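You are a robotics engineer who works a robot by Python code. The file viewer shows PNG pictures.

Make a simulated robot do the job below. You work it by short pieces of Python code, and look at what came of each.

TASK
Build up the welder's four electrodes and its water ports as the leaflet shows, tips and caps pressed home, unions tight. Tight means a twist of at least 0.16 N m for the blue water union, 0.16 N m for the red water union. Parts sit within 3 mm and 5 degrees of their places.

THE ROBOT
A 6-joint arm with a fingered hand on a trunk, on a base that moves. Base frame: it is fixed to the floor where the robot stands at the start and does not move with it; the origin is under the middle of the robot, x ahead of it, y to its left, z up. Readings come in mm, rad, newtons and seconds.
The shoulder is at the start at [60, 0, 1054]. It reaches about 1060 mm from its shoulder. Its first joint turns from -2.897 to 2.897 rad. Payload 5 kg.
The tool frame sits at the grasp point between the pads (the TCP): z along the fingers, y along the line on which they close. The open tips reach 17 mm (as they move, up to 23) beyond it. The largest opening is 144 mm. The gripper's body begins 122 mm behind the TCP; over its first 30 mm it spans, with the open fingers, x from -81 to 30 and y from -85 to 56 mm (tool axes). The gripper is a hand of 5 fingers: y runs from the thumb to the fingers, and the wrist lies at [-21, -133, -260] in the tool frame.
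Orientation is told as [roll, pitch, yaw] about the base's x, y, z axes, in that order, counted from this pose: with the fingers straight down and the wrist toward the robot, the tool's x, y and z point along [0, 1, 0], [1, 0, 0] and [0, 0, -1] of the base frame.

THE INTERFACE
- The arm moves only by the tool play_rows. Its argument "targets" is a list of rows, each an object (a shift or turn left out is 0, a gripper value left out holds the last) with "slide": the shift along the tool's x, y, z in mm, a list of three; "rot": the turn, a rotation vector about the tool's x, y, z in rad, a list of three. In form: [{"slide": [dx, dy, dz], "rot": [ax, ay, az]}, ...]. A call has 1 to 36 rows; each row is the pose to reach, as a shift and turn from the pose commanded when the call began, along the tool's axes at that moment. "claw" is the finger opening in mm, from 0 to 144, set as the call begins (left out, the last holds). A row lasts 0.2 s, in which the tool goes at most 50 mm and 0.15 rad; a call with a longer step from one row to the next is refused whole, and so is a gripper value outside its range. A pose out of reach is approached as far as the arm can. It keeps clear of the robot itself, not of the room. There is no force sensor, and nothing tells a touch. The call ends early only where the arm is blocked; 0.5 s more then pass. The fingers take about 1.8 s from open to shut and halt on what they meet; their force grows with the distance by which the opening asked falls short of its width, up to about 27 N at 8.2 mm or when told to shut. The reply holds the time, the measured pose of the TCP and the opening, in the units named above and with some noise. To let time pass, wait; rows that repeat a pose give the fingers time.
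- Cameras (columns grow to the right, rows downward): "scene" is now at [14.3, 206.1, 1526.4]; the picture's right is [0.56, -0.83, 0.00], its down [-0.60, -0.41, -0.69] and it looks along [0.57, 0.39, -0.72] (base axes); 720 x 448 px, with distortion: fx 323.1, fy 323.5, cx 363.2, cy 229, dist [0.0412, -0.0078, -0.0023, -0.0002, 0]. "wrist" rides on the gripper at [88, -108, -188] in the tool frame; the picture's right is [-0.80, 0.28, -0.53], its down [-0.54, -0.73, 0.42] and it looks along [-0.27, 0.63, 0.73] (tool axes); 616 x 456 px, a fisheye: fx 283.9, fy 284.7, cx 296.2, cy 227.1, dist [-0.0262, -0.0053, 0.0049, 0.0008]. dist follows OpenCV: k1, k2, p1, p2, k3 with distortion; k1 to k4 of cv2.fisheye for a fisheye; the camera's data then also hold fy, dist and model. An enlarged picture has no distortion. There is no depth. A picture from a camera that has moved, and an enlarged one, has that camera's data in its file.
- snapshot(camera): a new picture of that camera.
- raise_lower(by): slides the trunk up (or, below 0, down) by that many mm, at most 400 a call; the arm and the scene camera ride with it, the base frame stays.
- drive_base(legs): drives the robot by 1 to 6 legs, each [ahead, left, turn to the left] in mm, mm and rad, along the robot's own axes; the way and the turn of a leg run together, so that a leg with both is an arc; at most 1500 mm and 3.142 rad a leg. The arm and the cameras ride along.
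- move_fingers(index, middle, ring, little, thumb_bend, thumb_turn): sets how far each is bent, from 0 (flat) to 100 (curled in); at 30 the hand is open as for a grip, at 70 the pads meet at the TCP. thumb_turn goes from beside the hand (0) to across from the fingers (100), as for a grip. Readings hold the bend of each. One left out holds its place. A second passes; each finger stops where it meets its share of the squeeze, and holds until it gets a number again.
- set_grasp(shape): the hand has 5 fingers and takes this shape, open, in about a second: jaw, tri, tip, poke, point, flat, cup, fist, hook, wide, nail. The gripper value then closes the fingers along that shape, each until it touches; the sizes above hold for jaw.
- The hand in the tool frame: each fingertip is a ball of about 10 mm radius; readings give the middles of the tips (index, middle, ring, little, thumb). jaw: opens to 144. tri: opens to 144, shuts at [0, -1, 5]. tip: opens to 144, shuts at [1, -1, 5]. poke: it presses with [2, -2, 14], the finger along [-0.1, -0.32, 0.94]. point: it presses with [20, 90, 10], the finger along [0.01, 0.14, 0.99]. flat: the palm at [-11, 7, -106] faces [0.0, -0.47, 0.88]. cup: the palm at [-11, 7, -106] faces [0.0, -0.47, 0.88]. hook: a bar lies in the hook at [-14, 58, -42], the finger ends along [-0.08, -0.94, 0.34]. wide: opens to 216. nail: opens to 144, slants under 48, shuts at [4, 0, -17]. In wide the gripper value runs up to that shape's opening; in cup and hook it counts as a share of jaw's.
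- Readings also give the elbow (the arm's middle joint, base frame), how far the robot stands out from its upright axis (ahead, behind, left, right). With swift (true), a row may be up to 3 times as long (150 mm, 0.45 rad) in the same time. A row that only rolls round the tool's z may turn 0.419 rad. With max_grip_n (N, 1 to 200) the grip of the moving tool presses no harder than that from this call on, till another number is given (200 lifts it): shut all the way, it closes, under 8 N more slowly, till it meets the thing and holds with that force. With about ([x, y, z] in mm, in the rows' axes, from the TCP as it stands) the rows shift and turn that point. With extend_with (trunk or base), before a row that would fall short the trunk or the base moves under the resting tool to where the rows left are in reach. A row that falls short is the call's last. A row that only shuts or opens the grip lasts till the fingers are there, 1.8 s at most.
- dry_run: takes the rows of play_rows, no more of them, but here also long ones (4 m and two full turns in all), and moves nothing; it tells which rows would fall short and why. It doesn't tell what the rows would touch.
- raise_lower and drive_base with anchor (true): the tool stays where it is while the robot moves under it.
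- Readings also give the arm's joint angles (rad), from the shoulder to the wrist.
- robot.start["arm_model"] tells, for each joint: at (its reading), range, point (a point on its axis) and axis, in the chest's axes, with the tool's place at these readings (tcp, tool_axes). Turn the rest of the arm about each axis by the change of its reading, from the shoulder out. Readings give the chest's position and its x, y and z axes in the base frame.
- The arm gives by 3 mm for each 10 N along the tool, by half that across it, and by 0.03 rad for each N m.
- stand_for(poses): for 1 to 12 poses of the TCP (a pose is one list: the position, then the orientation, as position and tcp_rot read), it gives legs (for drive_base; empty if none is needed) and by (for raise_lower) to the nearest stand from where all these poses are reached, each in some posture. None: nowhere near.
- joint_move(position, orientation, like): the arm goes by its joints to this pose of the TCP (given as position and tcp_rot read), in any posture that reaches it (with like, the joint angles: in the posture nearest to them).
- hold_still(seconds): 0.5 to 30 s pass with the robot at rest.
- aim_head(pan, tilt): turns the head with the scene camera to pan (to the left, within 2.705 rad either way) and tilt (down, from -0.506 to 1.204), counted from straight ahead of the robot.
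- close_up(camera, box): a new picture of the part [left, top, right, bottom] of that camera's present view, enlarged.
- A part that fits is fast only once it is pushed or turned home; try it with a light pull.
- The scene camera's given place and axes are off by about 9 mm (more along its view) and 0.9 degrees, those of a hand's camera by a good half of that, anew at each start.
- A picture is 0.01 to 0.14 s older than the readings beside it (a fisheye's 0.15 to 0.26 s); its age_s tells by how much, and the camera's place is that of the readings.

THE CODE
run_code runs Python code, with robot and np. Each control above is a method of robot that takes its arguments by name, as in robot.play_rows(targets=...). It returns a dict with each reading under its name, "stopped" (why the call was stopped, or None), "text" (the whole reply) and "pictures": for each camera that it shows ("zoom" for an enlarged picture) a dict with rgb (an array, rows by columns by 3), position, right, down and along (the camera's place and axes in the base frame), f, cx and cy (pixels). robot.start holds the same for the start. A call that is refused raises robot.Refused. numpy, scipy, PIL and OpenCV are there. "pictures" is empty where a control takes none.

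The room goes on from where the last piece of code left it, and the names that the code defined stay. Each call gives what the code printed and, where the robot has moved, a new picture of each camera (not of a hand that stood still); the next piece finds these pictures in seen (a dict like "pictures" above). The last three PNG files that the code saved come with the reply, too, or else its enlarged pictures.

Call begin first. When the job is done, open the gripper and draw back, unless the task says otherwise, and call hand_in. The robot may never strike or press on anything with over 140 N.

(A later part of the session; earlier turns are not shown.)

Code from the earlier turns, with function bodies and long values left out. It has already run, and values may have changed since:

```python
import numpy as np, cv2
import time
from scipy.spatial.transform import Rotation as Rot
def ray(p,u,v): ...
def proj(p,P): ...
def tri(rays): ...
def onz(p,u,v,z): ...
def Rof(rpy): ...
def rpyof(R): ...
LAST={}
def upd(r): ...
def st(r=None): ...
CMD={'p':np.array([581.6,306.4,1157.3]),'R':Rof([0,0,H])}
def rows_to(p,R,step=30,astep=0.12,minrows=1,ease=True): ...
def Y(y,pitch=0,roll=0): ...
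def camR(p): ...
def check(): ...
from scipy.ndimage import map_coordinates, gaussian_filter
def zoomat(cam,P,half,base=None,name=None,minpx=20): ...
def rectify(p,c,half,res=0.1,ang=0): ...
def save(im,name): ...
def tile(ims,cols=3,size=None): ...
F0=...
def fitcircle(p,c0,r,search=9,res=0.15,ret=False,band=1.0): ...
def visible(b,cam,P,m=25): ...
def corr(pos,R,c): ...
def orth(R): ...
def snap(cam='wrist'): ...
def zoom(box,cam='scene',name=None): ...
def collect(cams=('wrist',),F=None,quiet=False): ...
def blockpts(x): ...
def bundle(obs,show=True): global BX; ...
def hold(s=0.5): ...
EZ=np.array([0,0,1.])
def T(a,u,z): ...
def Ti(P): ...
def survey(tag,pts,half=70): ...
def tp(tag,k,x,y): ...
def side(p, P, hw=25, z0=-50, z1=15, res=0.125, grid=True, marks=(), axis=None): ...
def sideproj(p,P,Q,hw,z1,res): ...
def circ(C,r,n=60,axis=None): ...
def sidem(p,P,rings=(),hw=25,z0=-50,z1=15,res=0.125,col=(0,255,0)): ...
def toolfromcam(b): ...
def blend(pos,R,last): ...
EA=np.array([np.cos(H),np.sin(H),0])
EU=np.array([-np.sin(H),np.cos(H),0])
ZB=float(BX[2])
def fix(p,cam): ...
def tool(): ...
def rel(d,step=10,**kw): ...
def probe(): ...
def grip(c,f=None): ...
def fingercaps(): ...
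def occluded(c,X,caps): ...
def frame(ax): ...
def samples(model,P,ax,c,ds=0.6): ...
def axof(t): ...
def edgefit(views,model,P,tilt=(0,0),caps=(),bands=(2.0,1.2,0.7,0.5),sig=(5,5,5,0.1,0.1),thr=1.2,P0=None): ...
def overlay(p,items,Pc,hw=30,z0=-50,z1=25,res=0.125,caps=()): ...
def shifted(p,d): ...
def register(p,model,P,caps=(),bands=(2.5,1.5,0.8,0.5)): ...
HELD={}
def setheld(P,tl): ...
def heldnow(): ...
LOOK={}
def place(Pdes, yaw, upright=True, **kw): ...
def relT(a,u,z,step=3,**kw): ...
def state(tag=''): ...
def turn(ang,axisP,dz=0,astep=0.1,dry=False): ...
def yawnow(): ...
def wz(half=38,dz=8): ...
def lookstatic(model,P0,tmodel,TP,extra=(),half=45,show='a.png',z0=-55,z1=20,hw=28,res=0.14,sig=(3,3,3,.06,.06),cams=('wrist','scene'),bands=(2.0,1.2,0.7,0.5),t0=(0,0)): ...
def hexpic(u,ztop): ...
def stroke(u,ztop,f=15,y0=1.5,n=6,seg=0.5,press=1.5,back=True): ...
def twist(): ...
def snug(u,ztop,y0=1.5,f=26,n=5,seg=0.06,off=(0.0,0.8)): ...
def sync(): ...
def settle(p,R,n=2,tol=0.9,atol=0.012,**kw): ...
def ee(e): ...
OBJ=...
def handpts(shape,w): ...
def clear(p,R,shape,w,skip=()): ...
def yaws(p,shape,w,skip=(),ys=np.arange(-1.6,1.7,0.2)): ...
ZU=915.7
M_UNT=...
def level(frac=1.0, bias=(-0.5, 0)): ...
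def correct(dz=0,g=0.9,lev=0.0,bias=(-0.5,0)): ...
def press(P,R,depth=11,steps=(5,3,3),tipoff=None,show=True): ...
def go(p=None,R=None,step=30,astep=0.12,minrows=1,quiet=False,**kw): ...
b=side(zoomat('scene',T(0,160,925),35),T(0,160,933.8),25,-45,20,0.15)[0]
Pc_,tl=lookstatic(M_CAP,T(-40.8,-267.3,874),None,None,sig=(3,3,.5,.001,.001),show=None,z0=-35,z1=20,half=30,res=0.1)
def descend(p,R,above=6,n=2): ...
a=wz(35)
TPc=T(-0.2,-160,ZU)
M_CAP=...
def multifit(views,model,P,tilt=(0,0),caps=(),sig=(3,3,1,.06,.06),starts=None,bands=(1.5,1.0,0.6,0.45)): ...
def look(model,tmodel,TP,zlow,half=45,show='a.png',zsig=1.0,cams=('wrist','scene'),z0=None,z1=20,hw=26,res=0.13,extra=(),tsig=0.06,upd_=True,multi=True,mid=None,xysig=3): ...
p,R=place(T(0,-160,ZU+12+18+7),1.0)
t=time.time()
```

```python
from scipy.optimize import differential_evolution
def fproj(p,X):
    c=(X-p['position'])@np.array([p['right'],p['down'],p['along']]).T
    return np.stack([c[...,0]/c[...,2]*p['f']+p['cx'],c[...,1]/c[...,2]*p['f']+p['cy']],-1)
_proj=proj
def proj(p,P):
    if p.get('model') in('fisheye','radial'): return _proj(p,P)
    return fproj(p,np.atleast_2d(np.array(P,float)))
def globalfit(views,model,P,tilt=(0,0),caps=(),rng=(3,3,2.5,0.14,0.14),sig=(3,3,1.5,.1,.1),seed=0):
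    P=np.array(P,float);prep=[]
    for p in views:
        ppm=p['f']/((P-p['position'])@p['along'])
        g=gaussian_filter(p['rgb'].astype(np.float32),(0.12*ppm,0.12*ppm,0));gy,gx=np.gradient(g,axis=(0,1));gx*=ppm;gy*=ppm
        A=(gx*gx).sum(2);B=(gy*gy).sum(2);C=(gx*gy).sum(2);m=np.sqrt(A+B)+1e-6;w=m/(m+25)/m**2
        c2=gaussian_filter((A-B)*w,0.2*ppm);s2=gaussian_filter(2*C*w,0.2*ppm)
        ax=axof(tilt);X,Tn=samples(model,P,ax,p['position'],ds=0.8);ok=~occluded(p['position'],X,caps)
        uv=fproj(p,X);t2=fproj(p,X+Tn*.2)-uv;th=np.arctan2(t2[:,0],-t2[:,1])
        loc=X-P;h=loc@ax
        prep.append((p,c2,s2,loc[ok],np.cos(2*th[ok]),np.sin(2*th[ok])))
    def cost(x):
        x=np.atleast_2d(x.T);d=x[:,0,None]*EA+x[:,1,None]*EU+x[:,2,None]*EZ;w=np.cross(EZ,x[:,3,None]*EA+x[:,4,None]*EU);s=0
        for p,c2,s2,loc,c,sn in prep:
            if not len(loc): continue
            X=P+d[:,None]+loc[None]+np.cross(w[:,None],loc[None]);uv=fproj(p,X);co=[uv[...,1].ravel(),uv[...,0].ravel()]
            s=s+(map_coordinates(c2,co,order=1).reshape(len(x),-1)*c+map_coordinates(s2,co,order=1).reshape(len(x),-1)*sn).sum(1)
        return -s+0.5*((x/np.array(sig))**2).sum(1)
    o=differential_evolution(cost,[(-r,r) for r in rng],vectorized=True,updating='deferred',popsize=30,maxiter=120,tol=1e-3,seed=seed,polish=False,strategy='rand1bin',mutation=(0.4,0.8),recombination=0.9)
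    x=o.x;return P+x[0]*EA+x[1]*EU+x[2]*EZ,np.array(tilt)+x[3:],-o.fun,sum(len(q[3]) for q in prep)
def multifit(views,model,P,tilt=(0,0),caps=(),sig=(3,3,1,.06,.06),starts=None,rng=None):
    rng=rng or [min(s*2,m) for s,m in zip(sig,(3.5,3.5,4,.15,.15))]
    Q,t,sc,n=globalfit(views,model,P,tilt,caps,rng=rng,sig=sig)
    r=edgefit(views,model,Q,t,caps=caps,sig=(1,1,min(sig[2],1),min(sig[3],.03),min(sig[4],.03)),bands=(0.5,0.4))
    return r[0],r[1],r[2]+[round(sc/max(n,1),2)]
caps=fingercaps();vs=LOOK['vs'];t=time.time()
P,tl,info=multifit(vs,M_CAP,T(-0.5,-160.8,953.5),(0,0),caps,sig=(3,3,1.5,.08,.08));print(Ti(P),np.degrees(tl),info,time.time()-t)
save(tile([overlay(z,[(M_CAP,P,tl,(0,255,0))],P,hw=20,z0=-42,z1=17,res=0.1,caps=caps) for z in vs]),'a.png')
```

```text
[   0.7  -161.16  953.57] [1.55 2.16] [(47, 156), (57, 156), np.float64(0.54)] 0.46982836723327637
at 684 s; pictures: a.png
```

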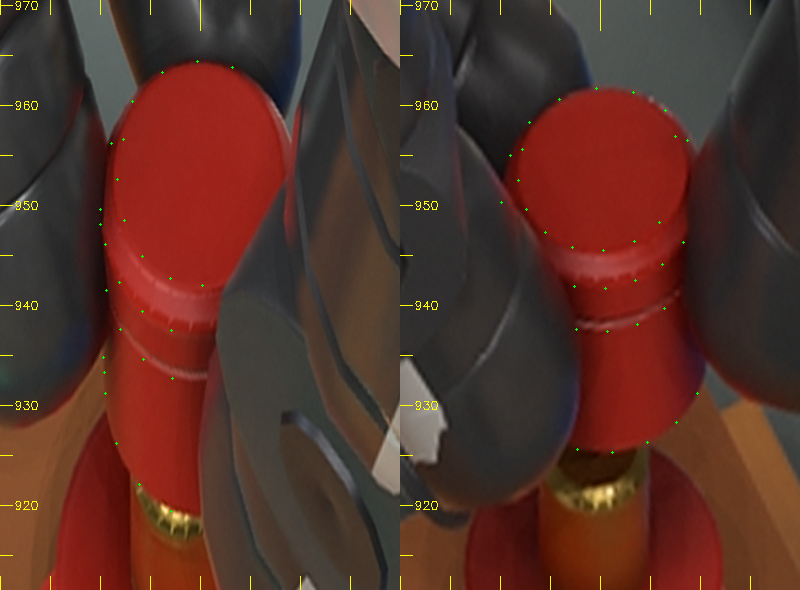

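```python
setheld(P,tl);B=P+axof(tl)*-18;LOOK.update(P=P,tl=tl,B=B,e=B-TPc)
def centre(model,tmodel,TP,zlow,tol=0.5,n=5,lev=True,**kw):
    for i in range(n):
        e=look(model,tmodel,TP,zlow,**kw);d=ee(e);tilt=np.degrees(np.linalg.norm(LOOK['tl']))
        if np.hypot(d[0],d[1])<tol and (tilt<1.3 or not lev): return True
        if i<n-1: correct(0,g=0.8,lev=(0.7 if (lev and tilt>1.0) else 0),bias=(0,0))
    return False
correct(-5,lev=1,bias=(0,0))
ok=centre(M_CAP,M_UNT,TPc,-18,half=40,res=0.11,hw=25,tsig=0.03,show='a.png');print(ok)
def insert(model,tmodel,TP,zlow,steps,maxgive=3,steer=0.5,**kw):
    tp_,_=tool();z00=tp_[2]-CMD['p'][2]
    for dz in steps:
        e=LOOK['P']-np.array(TP);e=ee(e);e=np.clip(e,-1.2,1.2)*steer
        relT(-e[0],-e[1],dz,step=2);hold();tp_,_=tool();give=tp_[2]-CMD['p'][2]-z00
        look(model,tmodel,TP,zlow,**kw);print('   give',round(give,1),'w',LAST['width'])
        if give>maxgive: return False
    return True
if ok: insert(M_CAP,M_UNT,TPc,-18,[-5,-3,-3,-3,-3],half=40,res=0.11,hw=25,tsig=0.03,zsig=1.5,z0=-55,show='b.png')
```

```text
wrist reg [ 0.71 -0.34] [(144, 238)] scene reg [0.27 0.44] [(169, 238)]
 part [   0.64 -159.91  948.17] tilt [0.32 0.01] [(56, 156), (55, 156), np.float64(0.52)]  low end - target [ 0.74  0.09 14.47] moved in hand [-0.55  0.9   0.  ]
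 wrist reg [0.31 1.17] [(144, 238)] scene reg [0.48 0.33] [(169, 238)]
 part [   0.37 -160.87  948.45] tilt [ 0.22 -0.31] [(53, 156), (47, 156), np.float64(0.51)]  low end - target [ 0.5  -0.77 14.75] moved in hand [ 0.73 -1.59 -0.72]
 wrist reg [-0.    0.03] [(145, 238)] scene reg [0.28 0.42] [(154, 238)]
 part [  -1.01 -160.9   947.88] tilt [-0.51 -0.78] [(57, 156), (47, 156), np.float64(0.49)]  low end - target [-0.65 -0.65 14.18] moved in hand [-0.37  0.84  0.93]
 wrist reg [ 1.   -0.13] [(147, 238)] scene reg [0.27 0.42] [(172, 238)]
 part [  -0.37 -159.91  948.3 ] tilt [-1.95 -0.32] [(61, 156), (52, 156), np.float64(0.49)]  low end - target [ 0.44  0.19 14.62] moved in hand [-1.08  0.36 -0.41]
 wrist reg [ 1.29 -0.08] [(145, 238)] scene reg [0.5  0.36] [(169, 238)]
 part [  -0.27 -160.52  948.47] tilt [-1.01 -1.05] [(61, 156), (50, 156), np.float64(0.48)]  low end - target [ 0.25 -0.19 14.78] moved in hand [-0.32 -0.38  0.21]
False
at 689 s; pictures: scene, wrist, a.png
```

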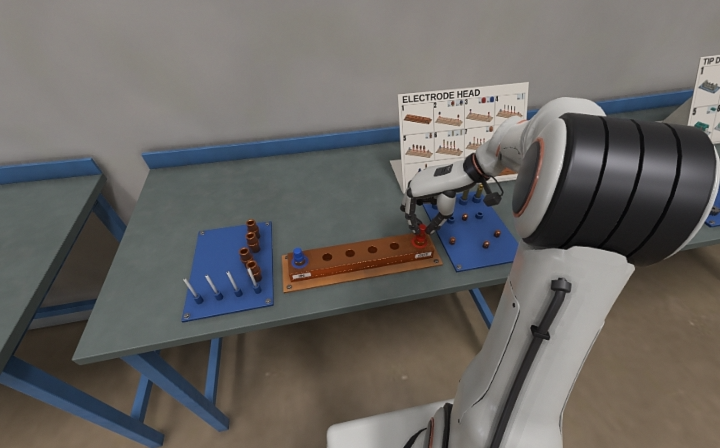

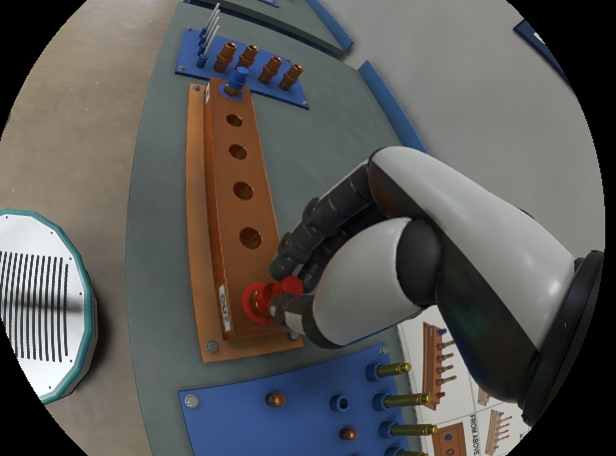

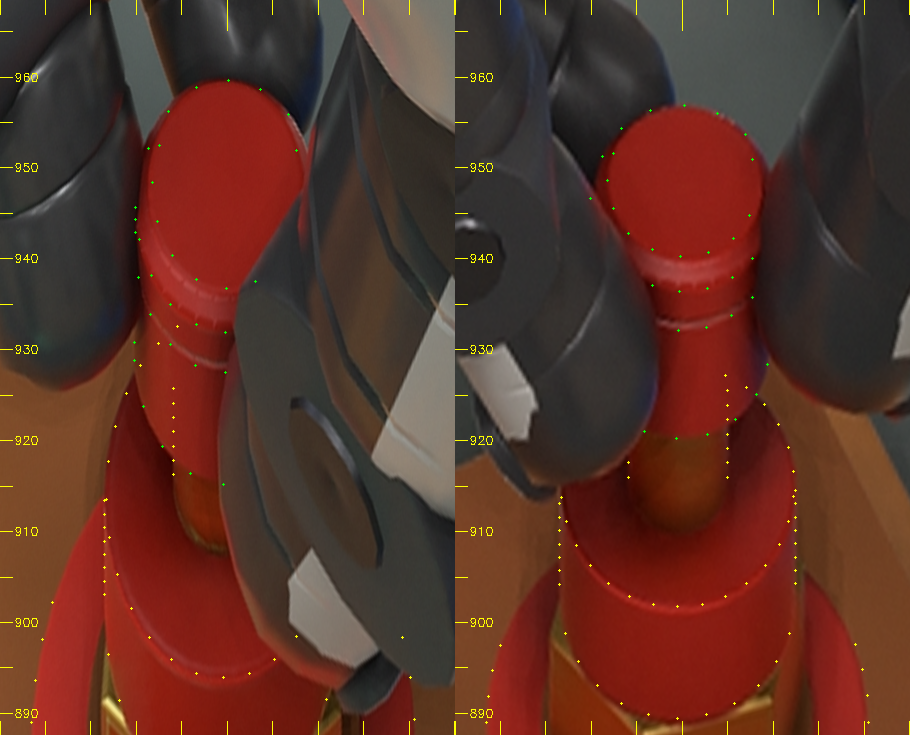

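```python
insert(M_CAP,M_UNT,TPc,-18,[-5,-3,-3,-3,-3],half=40,res=0.11,hw=25,tsig=0.03,zsig=1.5,z0=-55,show='b.png')
```

```text
wrist reg [0.53 0.49] [(140, 238)] scene reg [0.49 0.27] [(150, 238)]
 part [  -0.9  -159.18  944.23] tilt [-1.83 -0.6 ] [(54, 156), (51, 156), np.float64(0.49)]  low end - target [-0.12  1.01 10.54] moved in hand [ 1.13 -0.25 -0.14]
   give 0.9 w 8.9
 wrist reg [1.22 0.34] [(137, 238)] scene reg [0.46 0.36] [(149, 238)]
 part [   0.05 -159.25  940.76] tilt [-0.2   0.96] [(56, 156), (46, 156), np.float64(0.53)]  low end - target [0.32 0.45 7.06] moved in hand [-0.19  0.19 -0.22]
   give 0.7 w 7.9
 wrist reg [0.34 0.27] [(126, 238)] scene reg [0.21 0.38] [(139, 238)]
 part [  -0.45 -159.96  937.98] tilt [-0.47 -0.33] [(47, 156), (47, 156), np.float64(0.54)]  low end - target [-0.1   0.15  4.28] moved in hand [0.43 0.26 0.2 ]
   give 0.7 w 7.6
 wrist reg [-0.56 -0.58] [(118, 238)] scene reg [0.25 0.39] [(129, 238)]
 part [  -0.32 -159.61  935.42] tilt [-1.12  0.7 ] [(53, 156), (44, 156), np.float64(0.51)]  low end - target [0.23 0.17 1.73] moved in hand [0.52 0.66 0.65]
   give 0.5 w 7.6
 wrist reg [-0.21  0.53] [(120, 238)] scene reg [0.45 0.31] [(122, 238)]
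 part [  -0.16 -159.6   933.79] tilt [-0.17  0.64] [(48, 156), (46, 156), np.float64(0.49)]  low end - target [0.1  0.2  0.09] moved in hand [-0.17 -1.05  0.5 ]
   give 1.3 w 8.9
at 696 s; pictures: scene, wrist, b.png
```

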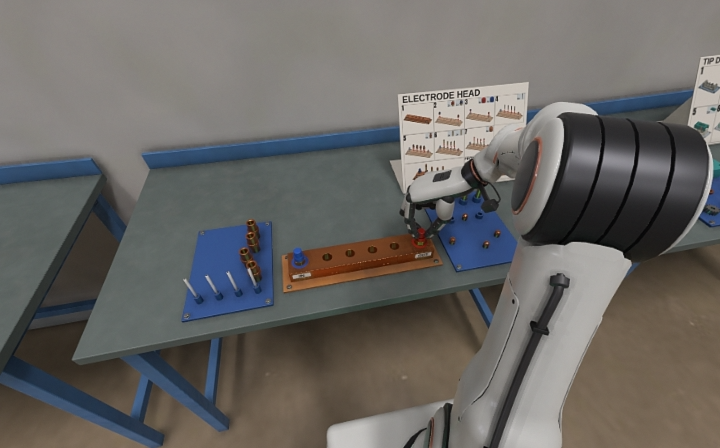

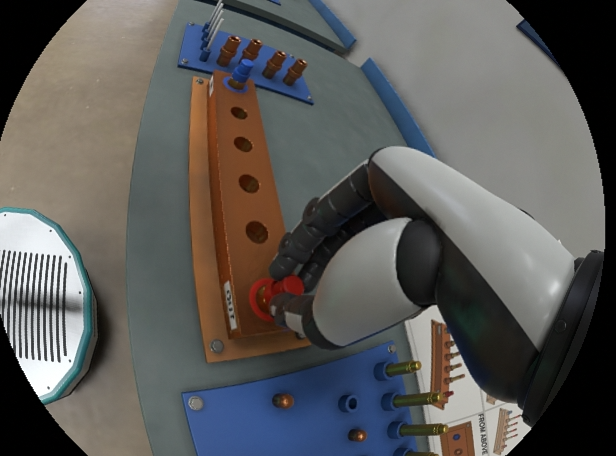

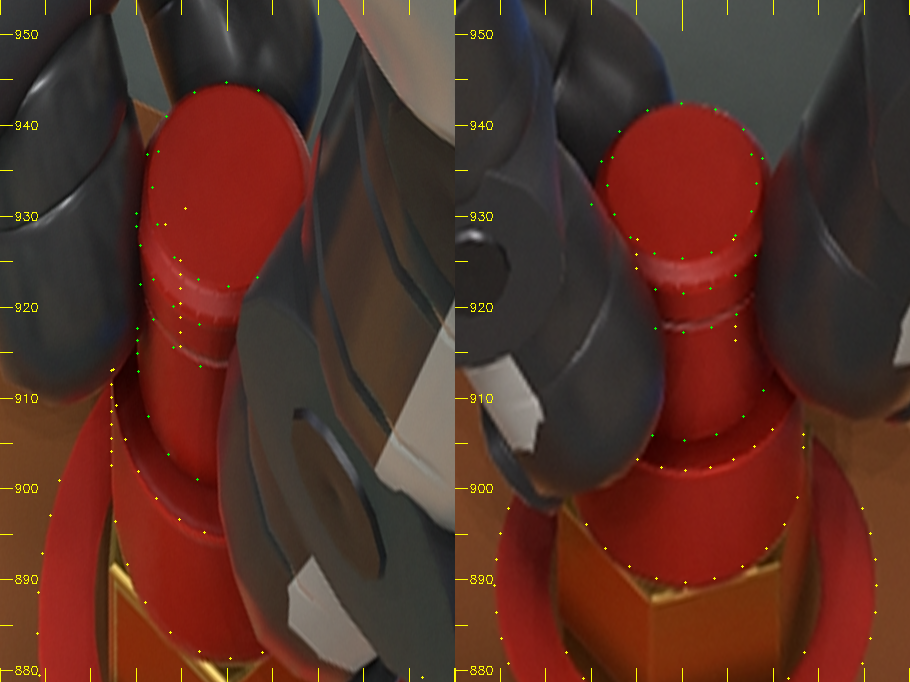

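```python
del OBJ['rc']
relT(0,0,1);grip(36);relT(0,0,45,step=15);hold();sync()
upd(robot.set_grasp(shape='poke'));hold()
R=Y(1.0);TIPOFF=(2.5,-0.5,16.5)
ims=press(T(-0.2,-160,933.8),R,steps=(4,3,3),tipoff=TIPOFF)
def pulltest(P,R,w=36,off=(-0.5,-1,0),dz=-0.3,shape='tri'):
    relT(0,0,35,step=15)
    upd(robot.set_grasp(shape=shape));go(None,R,claw=w,quiet=True);hold(1.0);sync()
    settle(P+[0,0,dz]-R@np.array(off),R,step=10,n=1)
    grip(0,2);hold(0.5)
    a=side(zoomat('scene',P-[0,0,8],35),P,25,-45,25,0.2)[0]
    relT(0,0,4,step=1);hold();state()
    b=side(zoomat('scene',P-[0,0,8],35),P,25,-45,25,0.2)[0]
    grip(w,10);return [a,b]
ims+=pulltest(T(-0.2,-160,933.8),R)
save(tile(ims,6),'a.png')
P,tl=lookstatic(M_CAP,T(0,-160,933.8),M_UNT,TPc,sig=(3,3,2,.01,.01),show=None,z0=-45,z1=20,half=40,res=0.1,bands=(1,.6,.4))
```

```text
grip 36.1 [60.0, 60.0, 95.0, 96.0, 60.0, 100.0] [[12.5, 28.2, 6.2], [-13.5, 27.9, 5.9], [-0.1, -30.1, 4.6]] None
 settled 1 [   2.17 -160.95  955.43] err [-0.    0.02 -0.13] [-0.61  2.77 -2.71] w 0.0
  give 3.4 tip at [   0.92 -160.38  945.29] [2.9, -0.7, 4.5] 71.0
  give 6.1 tip at [   1.86 -160.03  944.98] [2.9, -0.7, 4.5] 71.0
  give 10.3 tip at [   2.72 -159.23  947.15] [2.5, 0.2, 3.5] 71.0
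 settled 1 [  -0.36 -157.3   933.28] err [ 0.61 -1.5   0.22] [ 0.89  3.5  -1.23] w 35.5
 grip 10.2 [69.0, 67.0, 97.0, 98.0, 65.0, 100.0] [[12.7, 10.8, 5.7], [-11.8, 15.6, 7.0], [0.1, -20.3, 4.5]] None
 cmd [  -0.22 -158.09  937.39] tool [   0.27 -158.58  934.72] rot err [-0.96 -4.17  1.93] w 9.7 [[12.0, 11.2, 6.0], [-11.8, 15.6, 7.0], [-0.1, -20.2, 4.2]]
 grip 34.0 [60.0, 60.0, 95.0, 96.0, 60.0, 100.0] [[12.7, 28.3, 5.8], [-12.1, 28.1, 6.3], [0.1, -29.8, 3.9]] None
 wrist reg [ 0.61 -0.2 ] [(128, 238)] scene reg [0.49 0.28] [(165, 238)] 
 part [  -0.35 -160.02  934.37] tilt [-0.11  0.09] [(106, 156), (102, 156)]
at 724 s; pictures: scene, wrist, a.png
```

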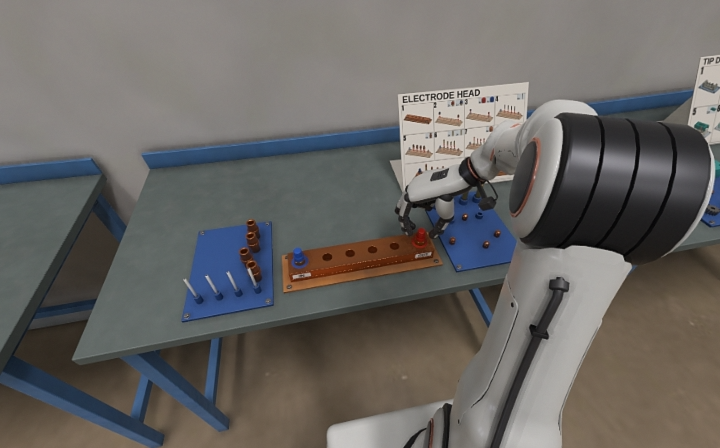

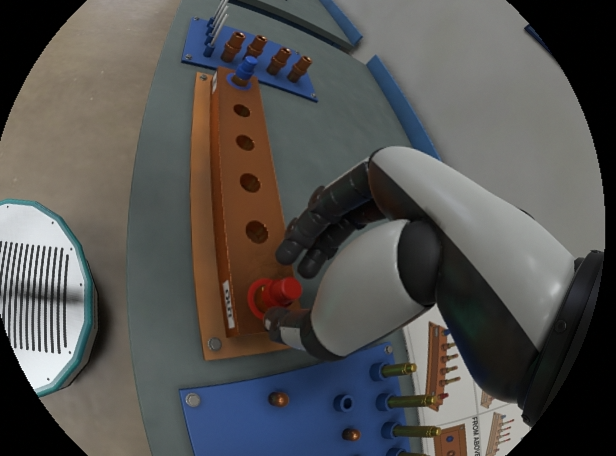

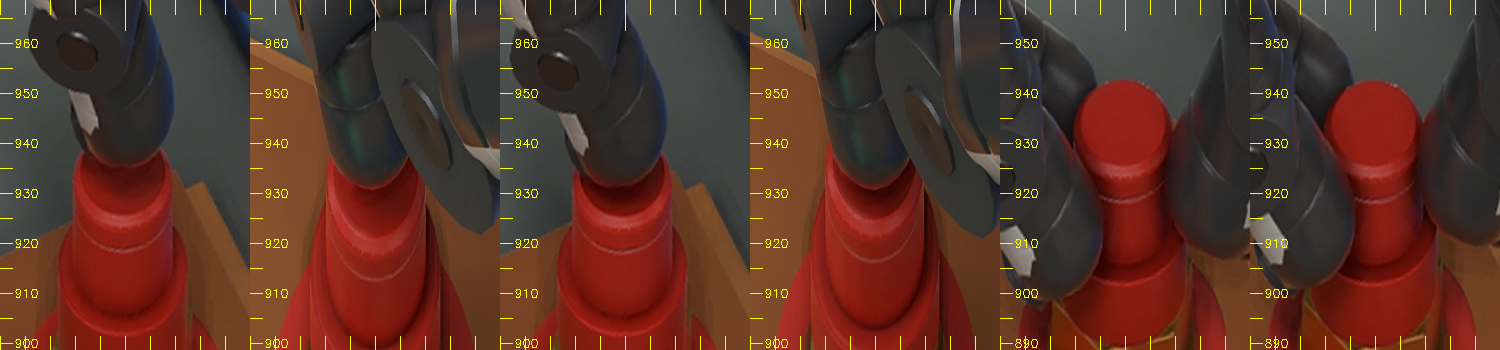

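```python
pa=zoomat('scene',T(0,-160,920),30)
relT(0,0,45,step=15);hold();sync()
upd(robot.set_grasp(shape='poke'));hold()
ims=press(T(-0.2,-160,933.8),R,steps=(4,3,3),tipoff=TIPOFF)
relT(0,0,50,step=20);hold()
upd(robot.set_grasp(shape='tip'));go(None,None,claw=24,quiet=True);hold()
P,tl=lookstatic(M_CAP,T(0,-160,933.8),M_UNT,TPc,sig=(3,3,2,.01,.01),show=None,z0=-45,z1=20,half=40,res=0.1,bands=(1,.6,.4))
pb=zoomat('scene',T(0,-160,920),30)
pc=zoomat('scene',T(0,160,920),30)
ims=[]
for p,u in ((pa,-160),(pb,-160),(pc,160)):
    q,d,info=register(p,M_UNT,T(-0.15,u,ZU));print(edgefit([q],M_CAP,T(-0.15,u,934),sig=(.001,.001,2,1e-5,1e-5),bands=(1,.6,.4))[0][2])
    ims.append(side(q,T(-0.15,u,934),20,-45,15,0.1)[0])
save(tile(ims),'a.png')
```

```text
settled 1 [   1.85 -161.44  954.89] err [0.21 0.56 0.41] [ 1.17  2.86 -1.8 ] w 0.3
  give 3.5 tip at [  -0.33 -158.56  945.35] [3.7, 1.0, 4.2] 71.0
  give 6.4 tip at [  -0.65 -158.73  945.49] [3.1, -1.4, 4.0] 71.0
  give 10.4 tip at [   0.26 -158.7   946.72] [3.2, -0.1, 3.8] 71.0
 wrist reg [1.15 0.46] [(179, 238)] scene reg [0.5  0.27] [(155, 238)] 
 part [  -0.31 -159.99  934.49] tilt [0.3  0.01] [(121, 156), (104, 156)]
934.244176880619
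934.2932660243451
934.1136566070071
at 742 s; pictures: scene, wrist, a.png
```

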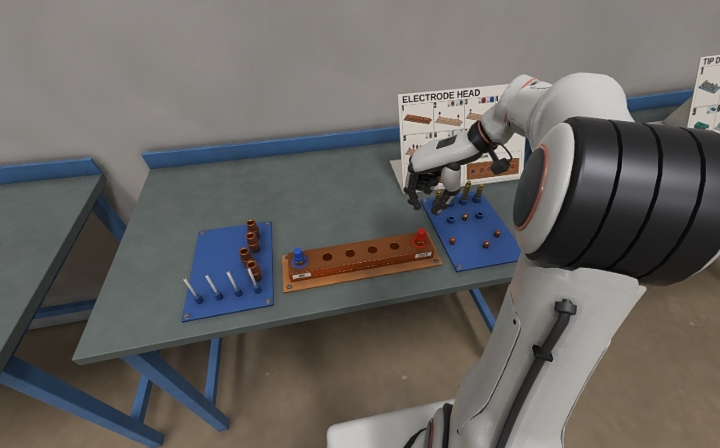

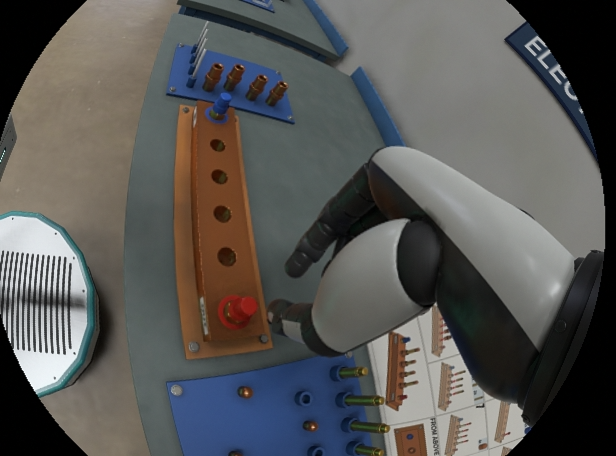

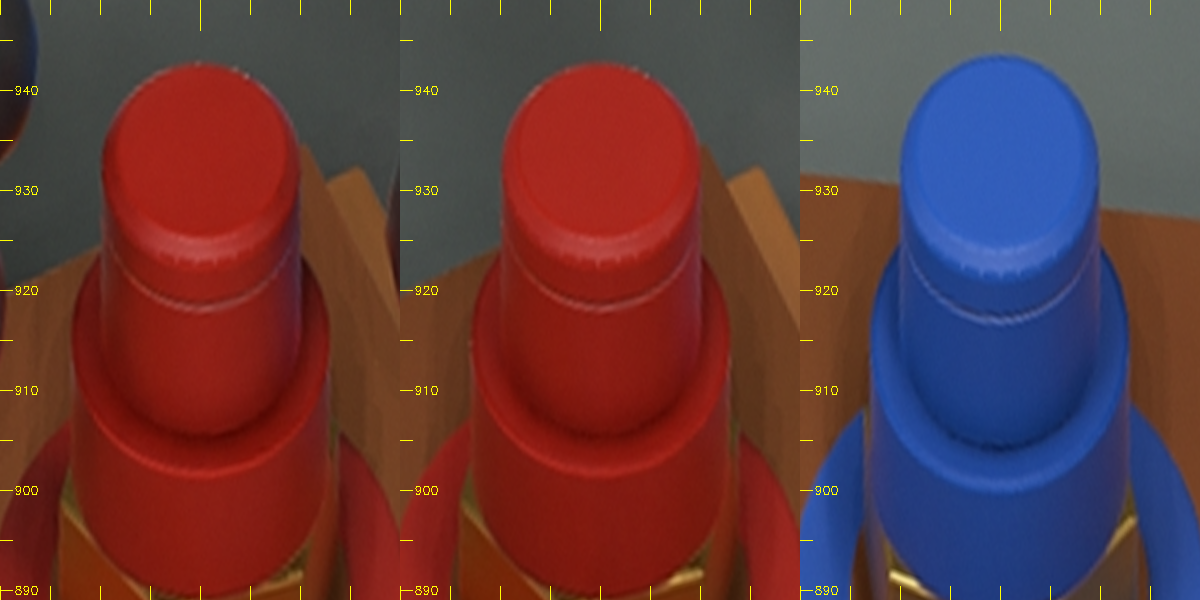

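```python
M_TUBE=[('cyl',3.0,-92,-2.5),('rim',1.5,0,0,180)]
M_TUBE_CUP=[('cyl',3.0,-62,-2.5),('rim',1.5,0,0,180)]
M_HOLE=[('rim',12.95,0,0,180)]
sync();go(T(70,-40,1010),Y(0.9),quiet=True);hold()
z=zoomat('wrist',F0['h3']-[0,0,12],25);print(Ti(z['position']))
z,d,info=register(z,M_HOLE,F0['h3'])
for dep in (20,22,24,26):
    r=fitcircle(z,F0['h3']-[0,0,dep],3.6,search=3,res=0.08,band=0.6);print(dep,Ti(r[0]),r[1:])
save(z['rgb'],'b.png')
yaws(T(-45.6,270.3,946),'tip',20,['w1'])
PIT=-0.08
R=Y(0.9,PIT)
go(T(-45,270,1020),R,quiet=True,claw=20)
settle(T(-45.6,270.3,978),R,n=0)
P,tl=lookstatic(M_TUBE_CUP,T(-45.6,270.3,951),None,None,sig=(3,3,1,.03,.03),show='a.png',z0=-85,z1=15,half=55,res=0.14,hw=20)
```

```text
[ -61.12  -69.32 1194.42]
20 [ -0.69 -30.52 870.  ] (np.float64(3.4419895251608597), np.float64(0.9833333333333333))
22 [ -0.31 -30.27 868.  ] (np.float64(3.4609399005818053), np.float64(0.9833333333333333))
24 [  0.06 -30.03 866.  ] (np.float64(3.4862502997104374), np.float64(0.9833333333333333))
26 [  0.43 -29.78 864.  ] (np.float64(3.504407129518578), np.float64(0.9833333333333333))
-1.6:2w2 -1.4:3w2 -1.2:6w2 -1.0:11w2 -0.8:17w2 -0.6:15H1 -0.4:14H1 -0.2:14H1 -0.0:13H1 0.2:14H1 0.4:14H1 0.6:15H1 0.8:15w2 1.0:9w2 1.2:3w2 1.4:-1w2 1.6:-2w2
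 settled 0 [-46.42 270.05 974.67] err [0.75 0.41 3.33] [3.65 3.79 4.7 ] w 19.3
 
 part [-36.55 272.15 951.51] tilt [-1.25 -0.27] [(44, 204), (150, 204)]
at 749 s; pictures: scene, wrist, b.png, a.png
```

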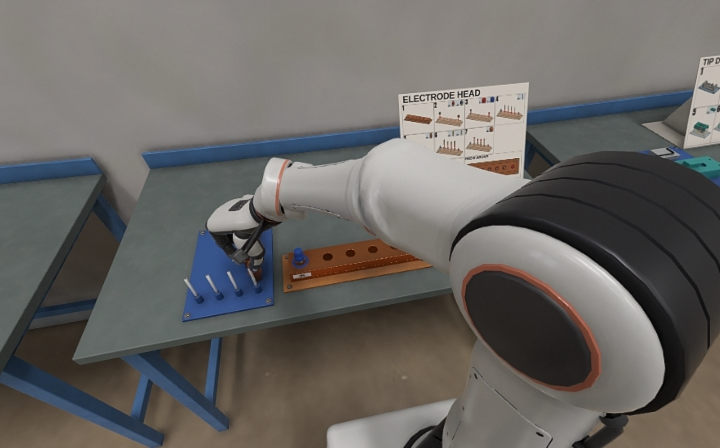

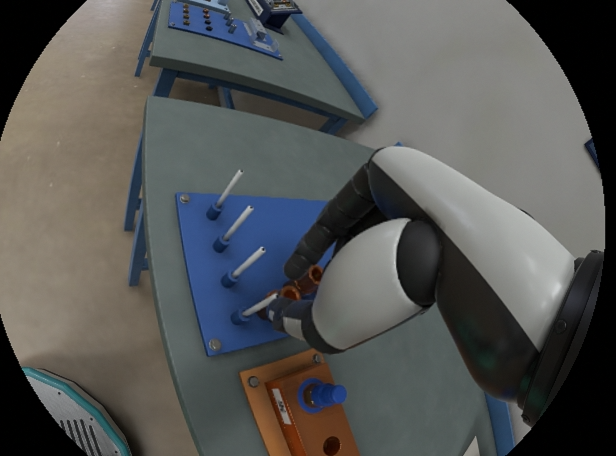

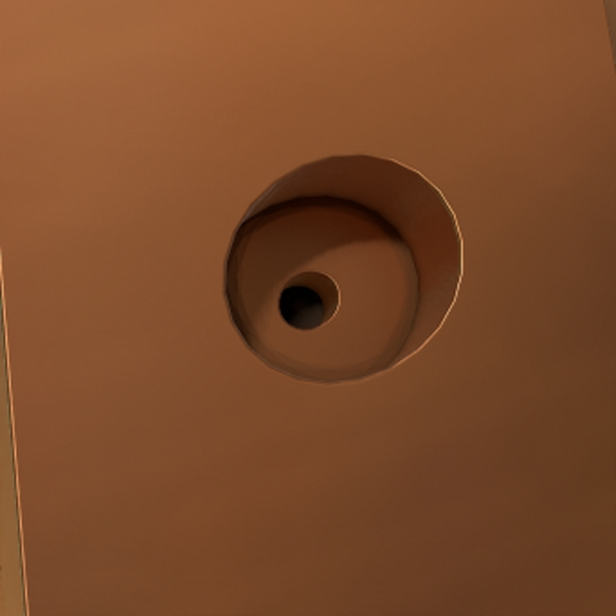

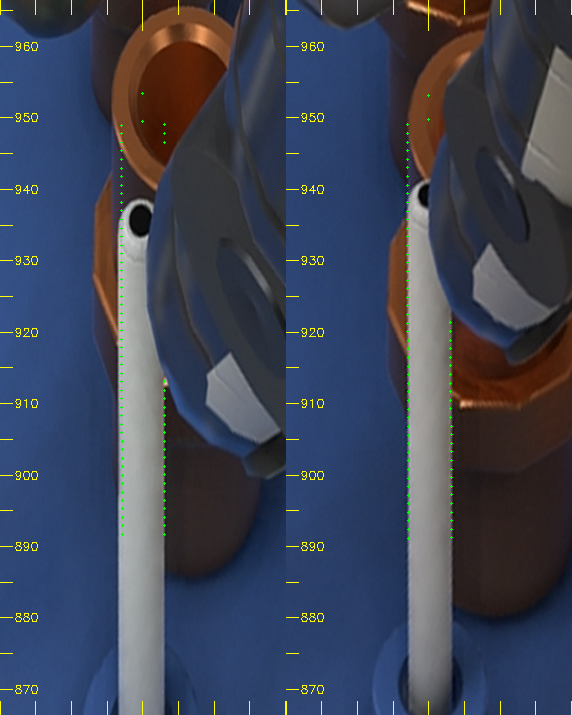

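```python
def lookstatic(model,P0,tmodel=None,TP=None,extra=(),half=45,show='a.png',z0=-55,z1=20,hw=28,res=0.14,sig=(2,2,1,.03,.03),cams=('wrist','scene'),t0=(0,0),**kw):
    caps=fingercaps();P0=np.array(P0,float);vs=[];s=''
    for cam in cams:
        z=zoomat(cam,P0+EZ*(z0+z1)/2,half)
        if tmodel:
            hc=[(P0+EZ*m[2],P0+EZ*m[3],m[1]+0.5) for m in list(model)+list(extra) if m[0]=='cyl']
            z,d,info=register(z,tmodel,TP,caps+hc);s+=f' {cam} reg {d[:2]} {info}'
        vs.append(z)
    P,tl,info=multifit(vs,model,P0,t0,caps=caps,sig=sig)
    print(s,'\n part',Ti(P),'tilt',np.degrees(tl),info)
    if show:
        items=[(list(model),P,tl,(0,255,0))]+([(tmodel,TP,(0,0),(255,255,0))] if tmodel else [])
        save(tile([overlay(z,items,P,hw=hw,z0=z0,z1=z1,res=res,caps=caps) for z in vs]),show)
    LOOK.update(P=P,tl=tl,vs=vs)
    return P,tl
R=Y(0.2,PIT)
settle(T(-45.6,270.3,972),R,n=0,claw=26)
Pw,tl=lookstatic(M_TUBE_CUP,T(-45.6,270.3,950.7),sig=(1.5,1.5,0.2,.01,.01),show='a.png',z0=-85,z1=15,half=55,res=0.14,hw=20,cams=('wrist',))
descend(Pw+[0,0,-5]-R@[0.9,-0.7,0],R,above=4)
Pw2,tl=lookstatic(M_TUBE_CUP,Pw,sig=(1.5,1.5,0.2,.01,.01),show='b.png',z0=-85,z1=15,half=55,res=0.14,hw=20,cams=('wrist',))
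tp_,tR=tool();print('tube in tool',tR.T@(Pw2-[0,0,10]-tp_),LAST['fingertips'])
```

```text
settled 0 [-45.4  272.46 972.15] err [ 0.25 -2.16 -0.15] [ 1.18 -0.17  0.14] w 25.1
 
 part [-47.15 272.05 950.67] tilt [-0.27  0.17] [(168, 204), np.float64(0.79)]
 settled 2 [-45.76 271.91 950.58] err [-0.39 -0.7  -0.85] [ 2.14 -0.5   1.1 ] w 25.1
 cmd [-46.39 271.19 945.3 ] tool [-47.1  270.33 945.53] rot err [-3.85  1.36 -2.05] w 25.1 [[1.1, 22.1, 5.9], [-12.0, -4.7, -66.9], [0.3, -23.9, 3.9]]
 
 part [-47.39 269.94 950.69] tilt [-0.24  0.18] [(168, 204), np.float64(0.75)]
tube in tool [-0.32 -0.75  4.81] [[1.1, 22.1, 5.9], [-12.0, -4.7, -66.9], [-35.1, -9.5, -77.7], [-52.9, -12.0, -88.0], [0.3, -23.9, 3.9]]
at 756 s; pictures: scene, wrist, a.png, b.png
```

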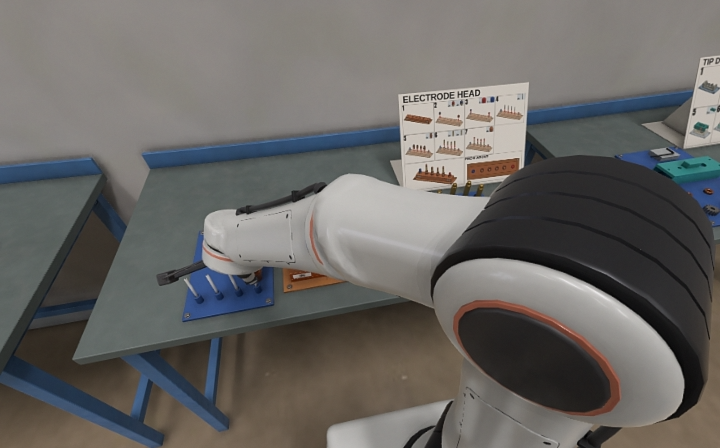

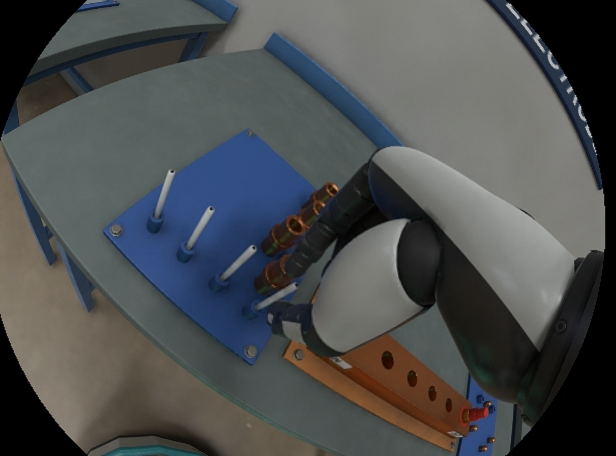

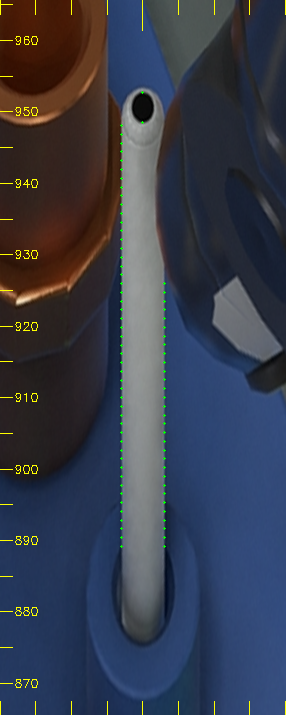

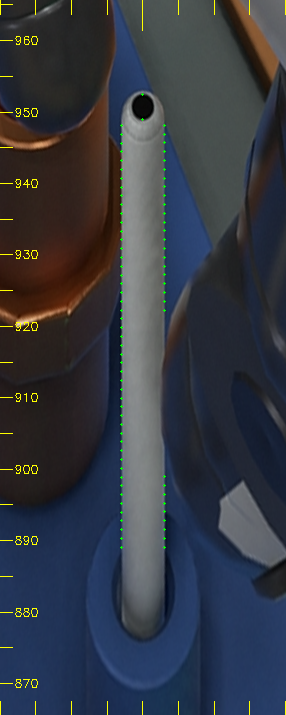

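```python
def intool(model,P,want,zat,tol=0.6,n=4,**kw):
    # nudge the hand until the standing part is at 'want' (tool x,y)
    for i in range(n):
        P,tl=lookstatic(model,P,cams=('wrist',),show=None,**kw)
        tp_,tR=tool();q=tR.T@(P+axof(tl)*zat-tp_);d=np.r_[q[:2]-want,0]
        print('   in tool',q)
        if abs(d[0])<tol and abs(d[1])<tol*2 or i==n-1: break
        dw=tR@d;dw[2]=0;rel(dw*0.9,quiet=True);hold()
    return P,tl
Pw2,tl=intool(M_TUBE_CUP,Pw2,[0.8,-0.7],-10,sig=(1.5,1.5,0.1,.01,.01),z0=-85,z1=15,half=55)
grip(0,8)
setheld(Pw2,(0,0));a=wz(35)
rel([0,0,10],step=4,quiet=True);rel([0,0,30],step=6,quiet=True);hold();state()
z=zoomat('wrist',heldnow()[0]-[0,0,45],70)
save(tile([a,z['rgb']],2,500),'a.png')
```

```text
part [-47.42 270.   950.68] tilt [-0.03  0.07] [(169, 204), np.float64(0.79)]
   in tool [-0.26 -0.76  4.81]
 
 part [-47.47 270.86 950.67] tilt [-0.19  0.11] [(180, 204), np.float64(0.79)]
   in tool [ 0.92 -1.    3.43]
 grip 3.4 [70.0, 99.0, 100.0, 100.0, 68.0, 100.0] [[2.3, 9.6, 5.9], [-12.7, -5.1, -80.6], [0.5, -12.8, 4.3]] None
 cmd [-46.25 270.24 985.3 ] tool [-46.97 270.29 986.58] rot err [-4.56  0.98 -3.31] w 2.6 [[2.3, 9.6, 5.9], [-12.1, -3.4, -82.8], [0.5, -12.8, 4.3]]
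at 762 s; pictures: scene, wrist, a.png
```

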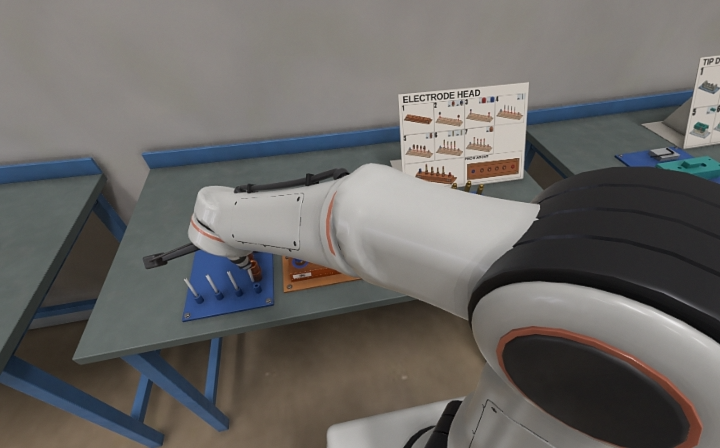

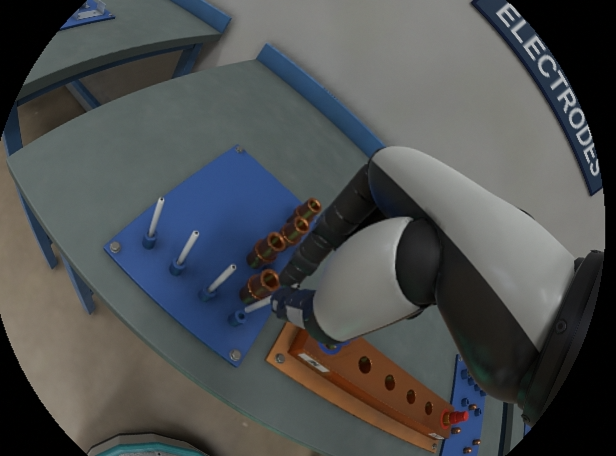

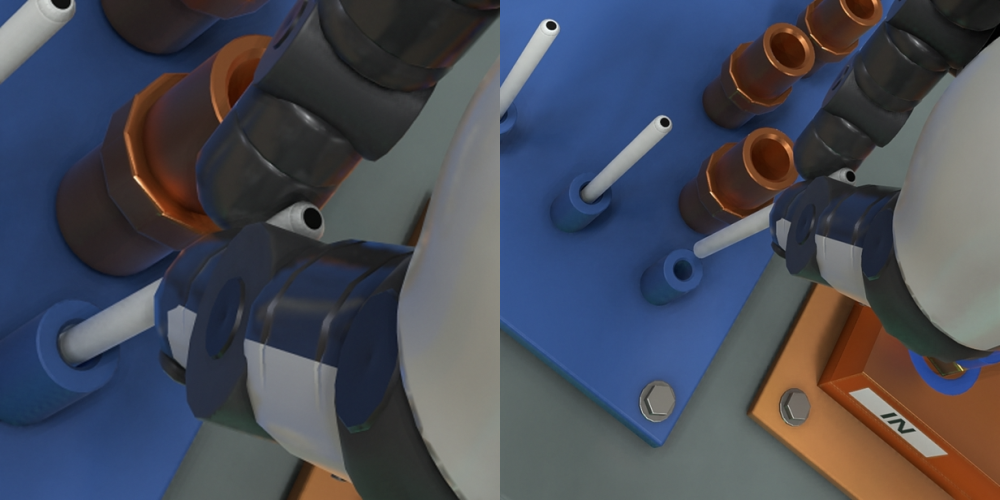

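```python
del OBJ['w1']
M_TUBE=[('cyl',3.0,-92,-2.5),('rim',1.5,0,0,180),('rim',2.6,-94,0,60)]
rel([0,0,70],step=20,quiet=True)
go(T(0,-90,1055),Y(1.3,PIT),step=25,quiet=True);hold();sync()
p,R=place(T(0,-90,ZB+95+8),1.3);settle(p,R,n=0,step=15)
e=look(M_TUBE,M_HOLE,F0['h4'],-95,half=70,res=0.16,hw=22,tsig=0.05,zsig=1.0)
```

```text
settled 0 [  2.62 -88.02 984.21] err [-1.2  -1.76  2.3 ] [ 5.55  2.23 -2.88] w 3.1
 wrist reg [-0.35  0.38] [(59, 66)] scene reg [-0.16  0.48] [(57, 66)]
 part [  3.83 -90.19 990.88] tilt [ 1.87 -1.35] [(182, 308), (233, 308), np.float64(0.65)]  low end - target [0.73 2.05 5.96] moved in hand [ 2.3  -1.7   0.18]
at 770 s; pictures: scene, wrist, a.png
```

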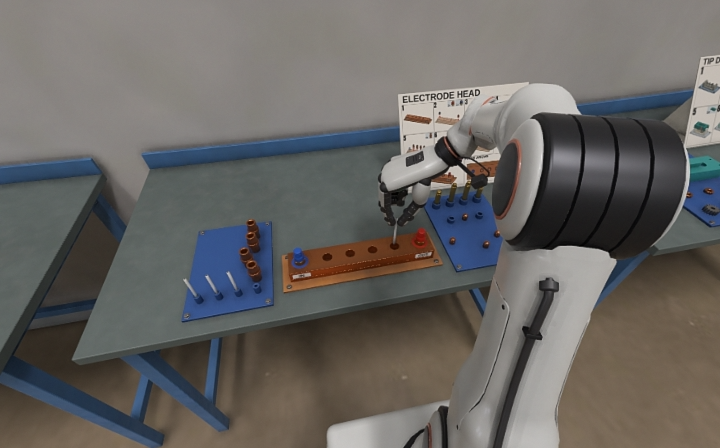

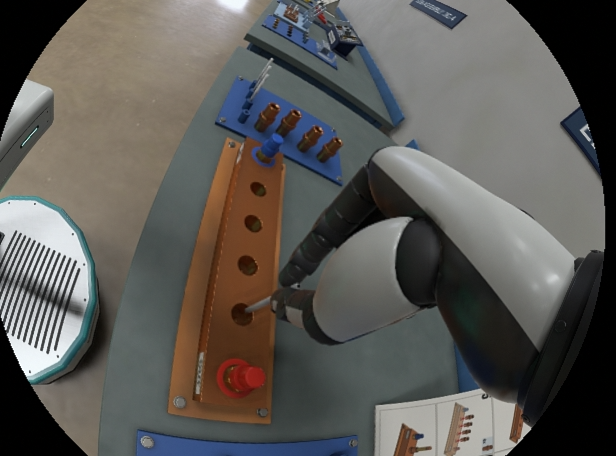

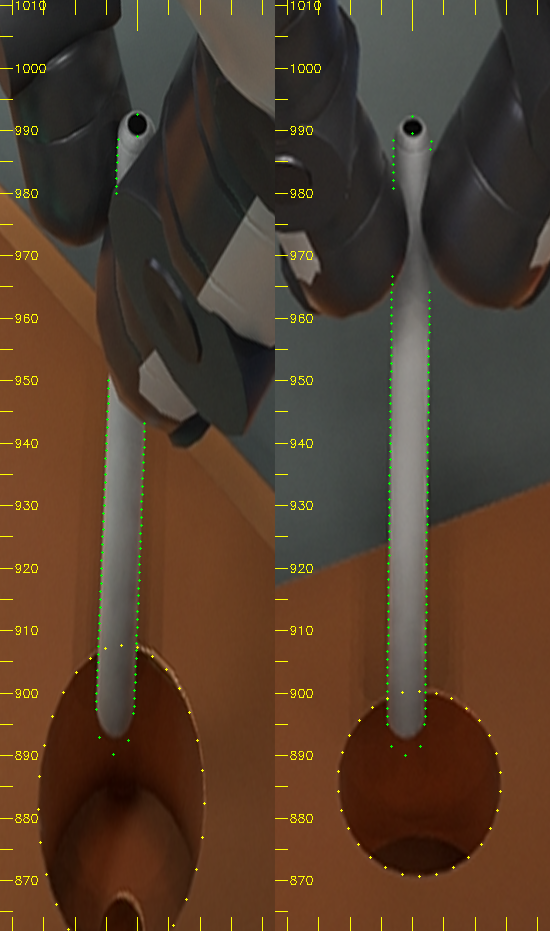

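```python
M_TUBE=[('cyl',3.0,-90,-2.5),('rim',1.5,0,0,180)]
M_TUBE_IN=[('cyl',3.0,-72,-2.5),('rim',1.5,0,0,180)]
correct(-8,lev=1,bias=(0,0))
e=look(M_TUBE,M_HOLE,F0['h4'],-95,half=65,tsig=0.02,show=None)
correct(-(LOOK['B'][2]-870),lev=0.8,bias=(0,0))
ok=centre(M_TUBE_IN,M_HOLE,F0['h4'],-95,tol=0.6,half=60,res=0.16,hw=22,tsig=0.02,show='a.png');print(ok)
```

```text
wrist reg [0.39 0.19] [(59, 66)] scene reg [0.05 0.38] [(57, 66)]
 part [ -0.28 -91.19 984.68] tilt [ 0.02 -0.14] [(180, 296), (229, 296), np.float64(0.71)]  low end - target [-0.31 -0.96 -0.32] moved in hand [-0.59  0.32 -0.26]
 wrist reg [-0.07 -0.1 ] [(59, 66)] scene reg [0.06 0.38] [(60, 66)]
 part [  1.35 -89.76 964.04] tilt [ 0.11 -0.11] [(113, 236), (169, 236), np.float64(0.73)]  low end - target [  1.16   0.42 -20.96] moved in hand [ 0.68  0.06 -0.37]
 wrist reg [-0.23  0.68] [(59, 66)] scene reg [0.13 0.36] [(60, 66)]
 part [  0.11 -90.3  964.84] tilt [ 0.14 -0.11] [(112, 236), (161, 236), np.float64(0.73)]  low end - target [ -0.12  -0.12 -20.16] moved in hand [ 0.42 -0.61  0.07]
True
at 774 s; pictures: scene, wrist, a.png
```

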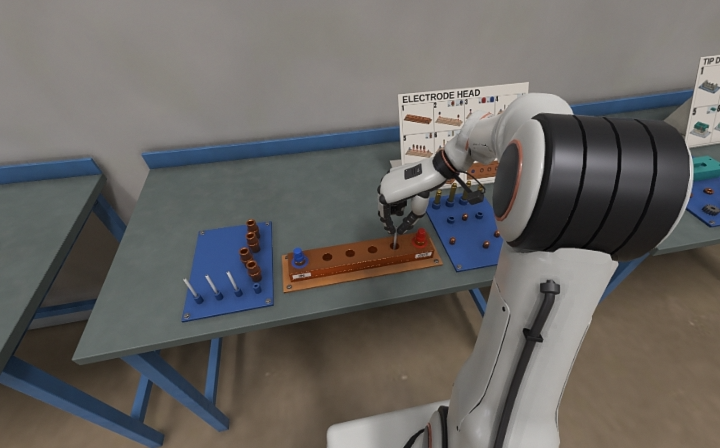

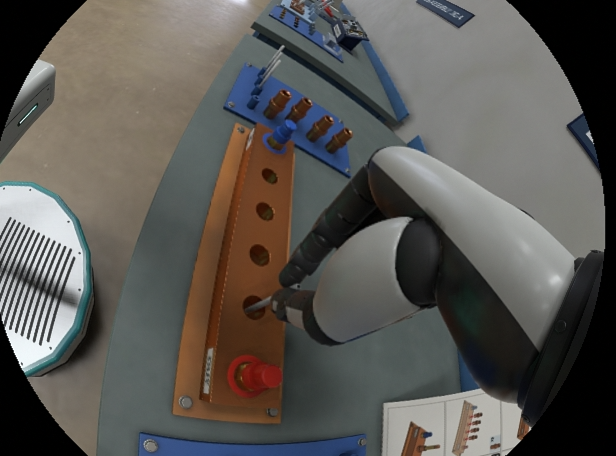

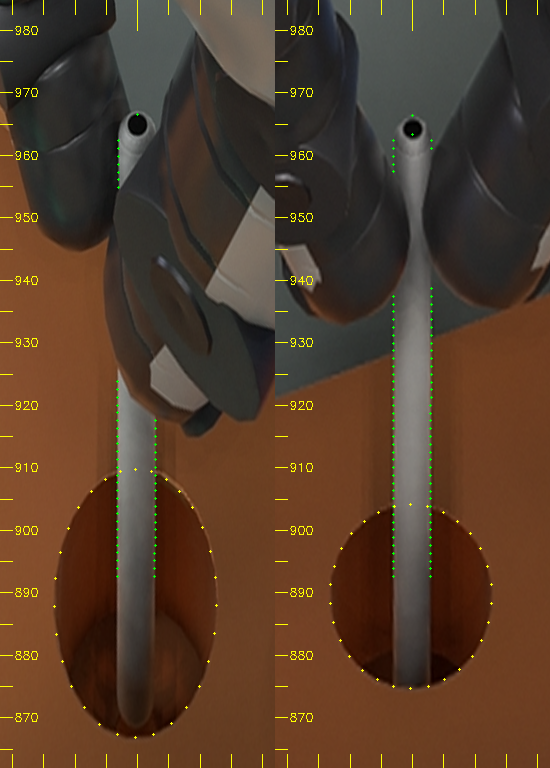

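```python
M_TUBE_IN=[('cyl',3.0,-60,-2.5),('rim',1.5,0,0,180)]
insert(M_TUBE_IN,M_HOLE,F0['h4'],-95,[-6,-4,-4,-3,-3,-3],maxgive=2.5,half=55,res=0.16,hw=22,tsig=0.02,zsig=1.5,show='a.png')
```

```text
wrist reg [-0.3  -0.69] [(58, 66)] scene reg [-0.15  0.44] [(59, 66)]
 part [ -0.27 -90.46 959.19] tilt [ 0.23 -0.04] [(80, 196), (126, 196), np.float64(0.72)]  low end - target [ -0.65  -0.4  -25.81] moved in hand [-0.24  1.16  0.29]
   give 0.1 w 3.4
 wrist reg [-0.7   0.14] [(54, 66)] scene reg [-0.19  0.51] [(58, 66)]
 part [ -5.4  -93.18 954.3 ] tilt [-2.41 -2.32] [(28, 196), (125, 196), np.float64(0.4)]  low end - target [ -1.42   0.66 -30.54] moved in hand [-3.93 -2.94 -1.84]
   give 1.0 w 1.8
 wrist reg [ 0.3  -0.78] [(56, 66)] scene reg [-0.   0.3] [(60, 66)]
 part [ -4.48 -91.47 948.47] tilt [-1.07 -1.91] [(38, 196), (126, 196), np.float64(0.46)]  low end - target [ -2.71   1.69 -36.46] moved in hand [-1.55  0.94 -0.73]
   give -0.1 w 0.1
 wrist reg [-0.4   0.68] [(56, 66)] scene reg [-0.24  0.35] [(59, 66)]
 part [ -4.44 -92.02 944.1 ] tilt [-1.22 -2.32] [(47, 196), (134, 196), np.float64(0.42)]  low end - target [ -2.42   1.83 -40.8 ] moved in hand [ 0.33 -1.81 -2.02]
   give 0.6 w 0.1
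 wrist reg [ 0.39 -0.76] [(55, 66)] scene reg [-0.03  0.32] [(59, 66)]
 part [ -0.65 -93.39 937.28] tilt [-3.02 -1.63] [(52, 196), (128, 196), np.float64(0.46)]  low end - target [  4.34  -0.7  -47.55] moved in hand [ 2.49 -0.05 -2.96]
   give -0.3 w 0.1
 wrist reg [0.2  0.31] [(53, 66)] scene reg [0.11 0.22] [(60, 66)]
 part [ -1.28 -92.8  933.25] tilt [-3.5  -1.34] [(60, 196), (138, 196), np.float64(0.49)]  low end - target [  4.52  -0.59 -51.55] moved in hand [-0.44 -0.7  -1.83]
   give 0.5 w 0.1
at 783 s; pictures: scene, wrist, a.png
```

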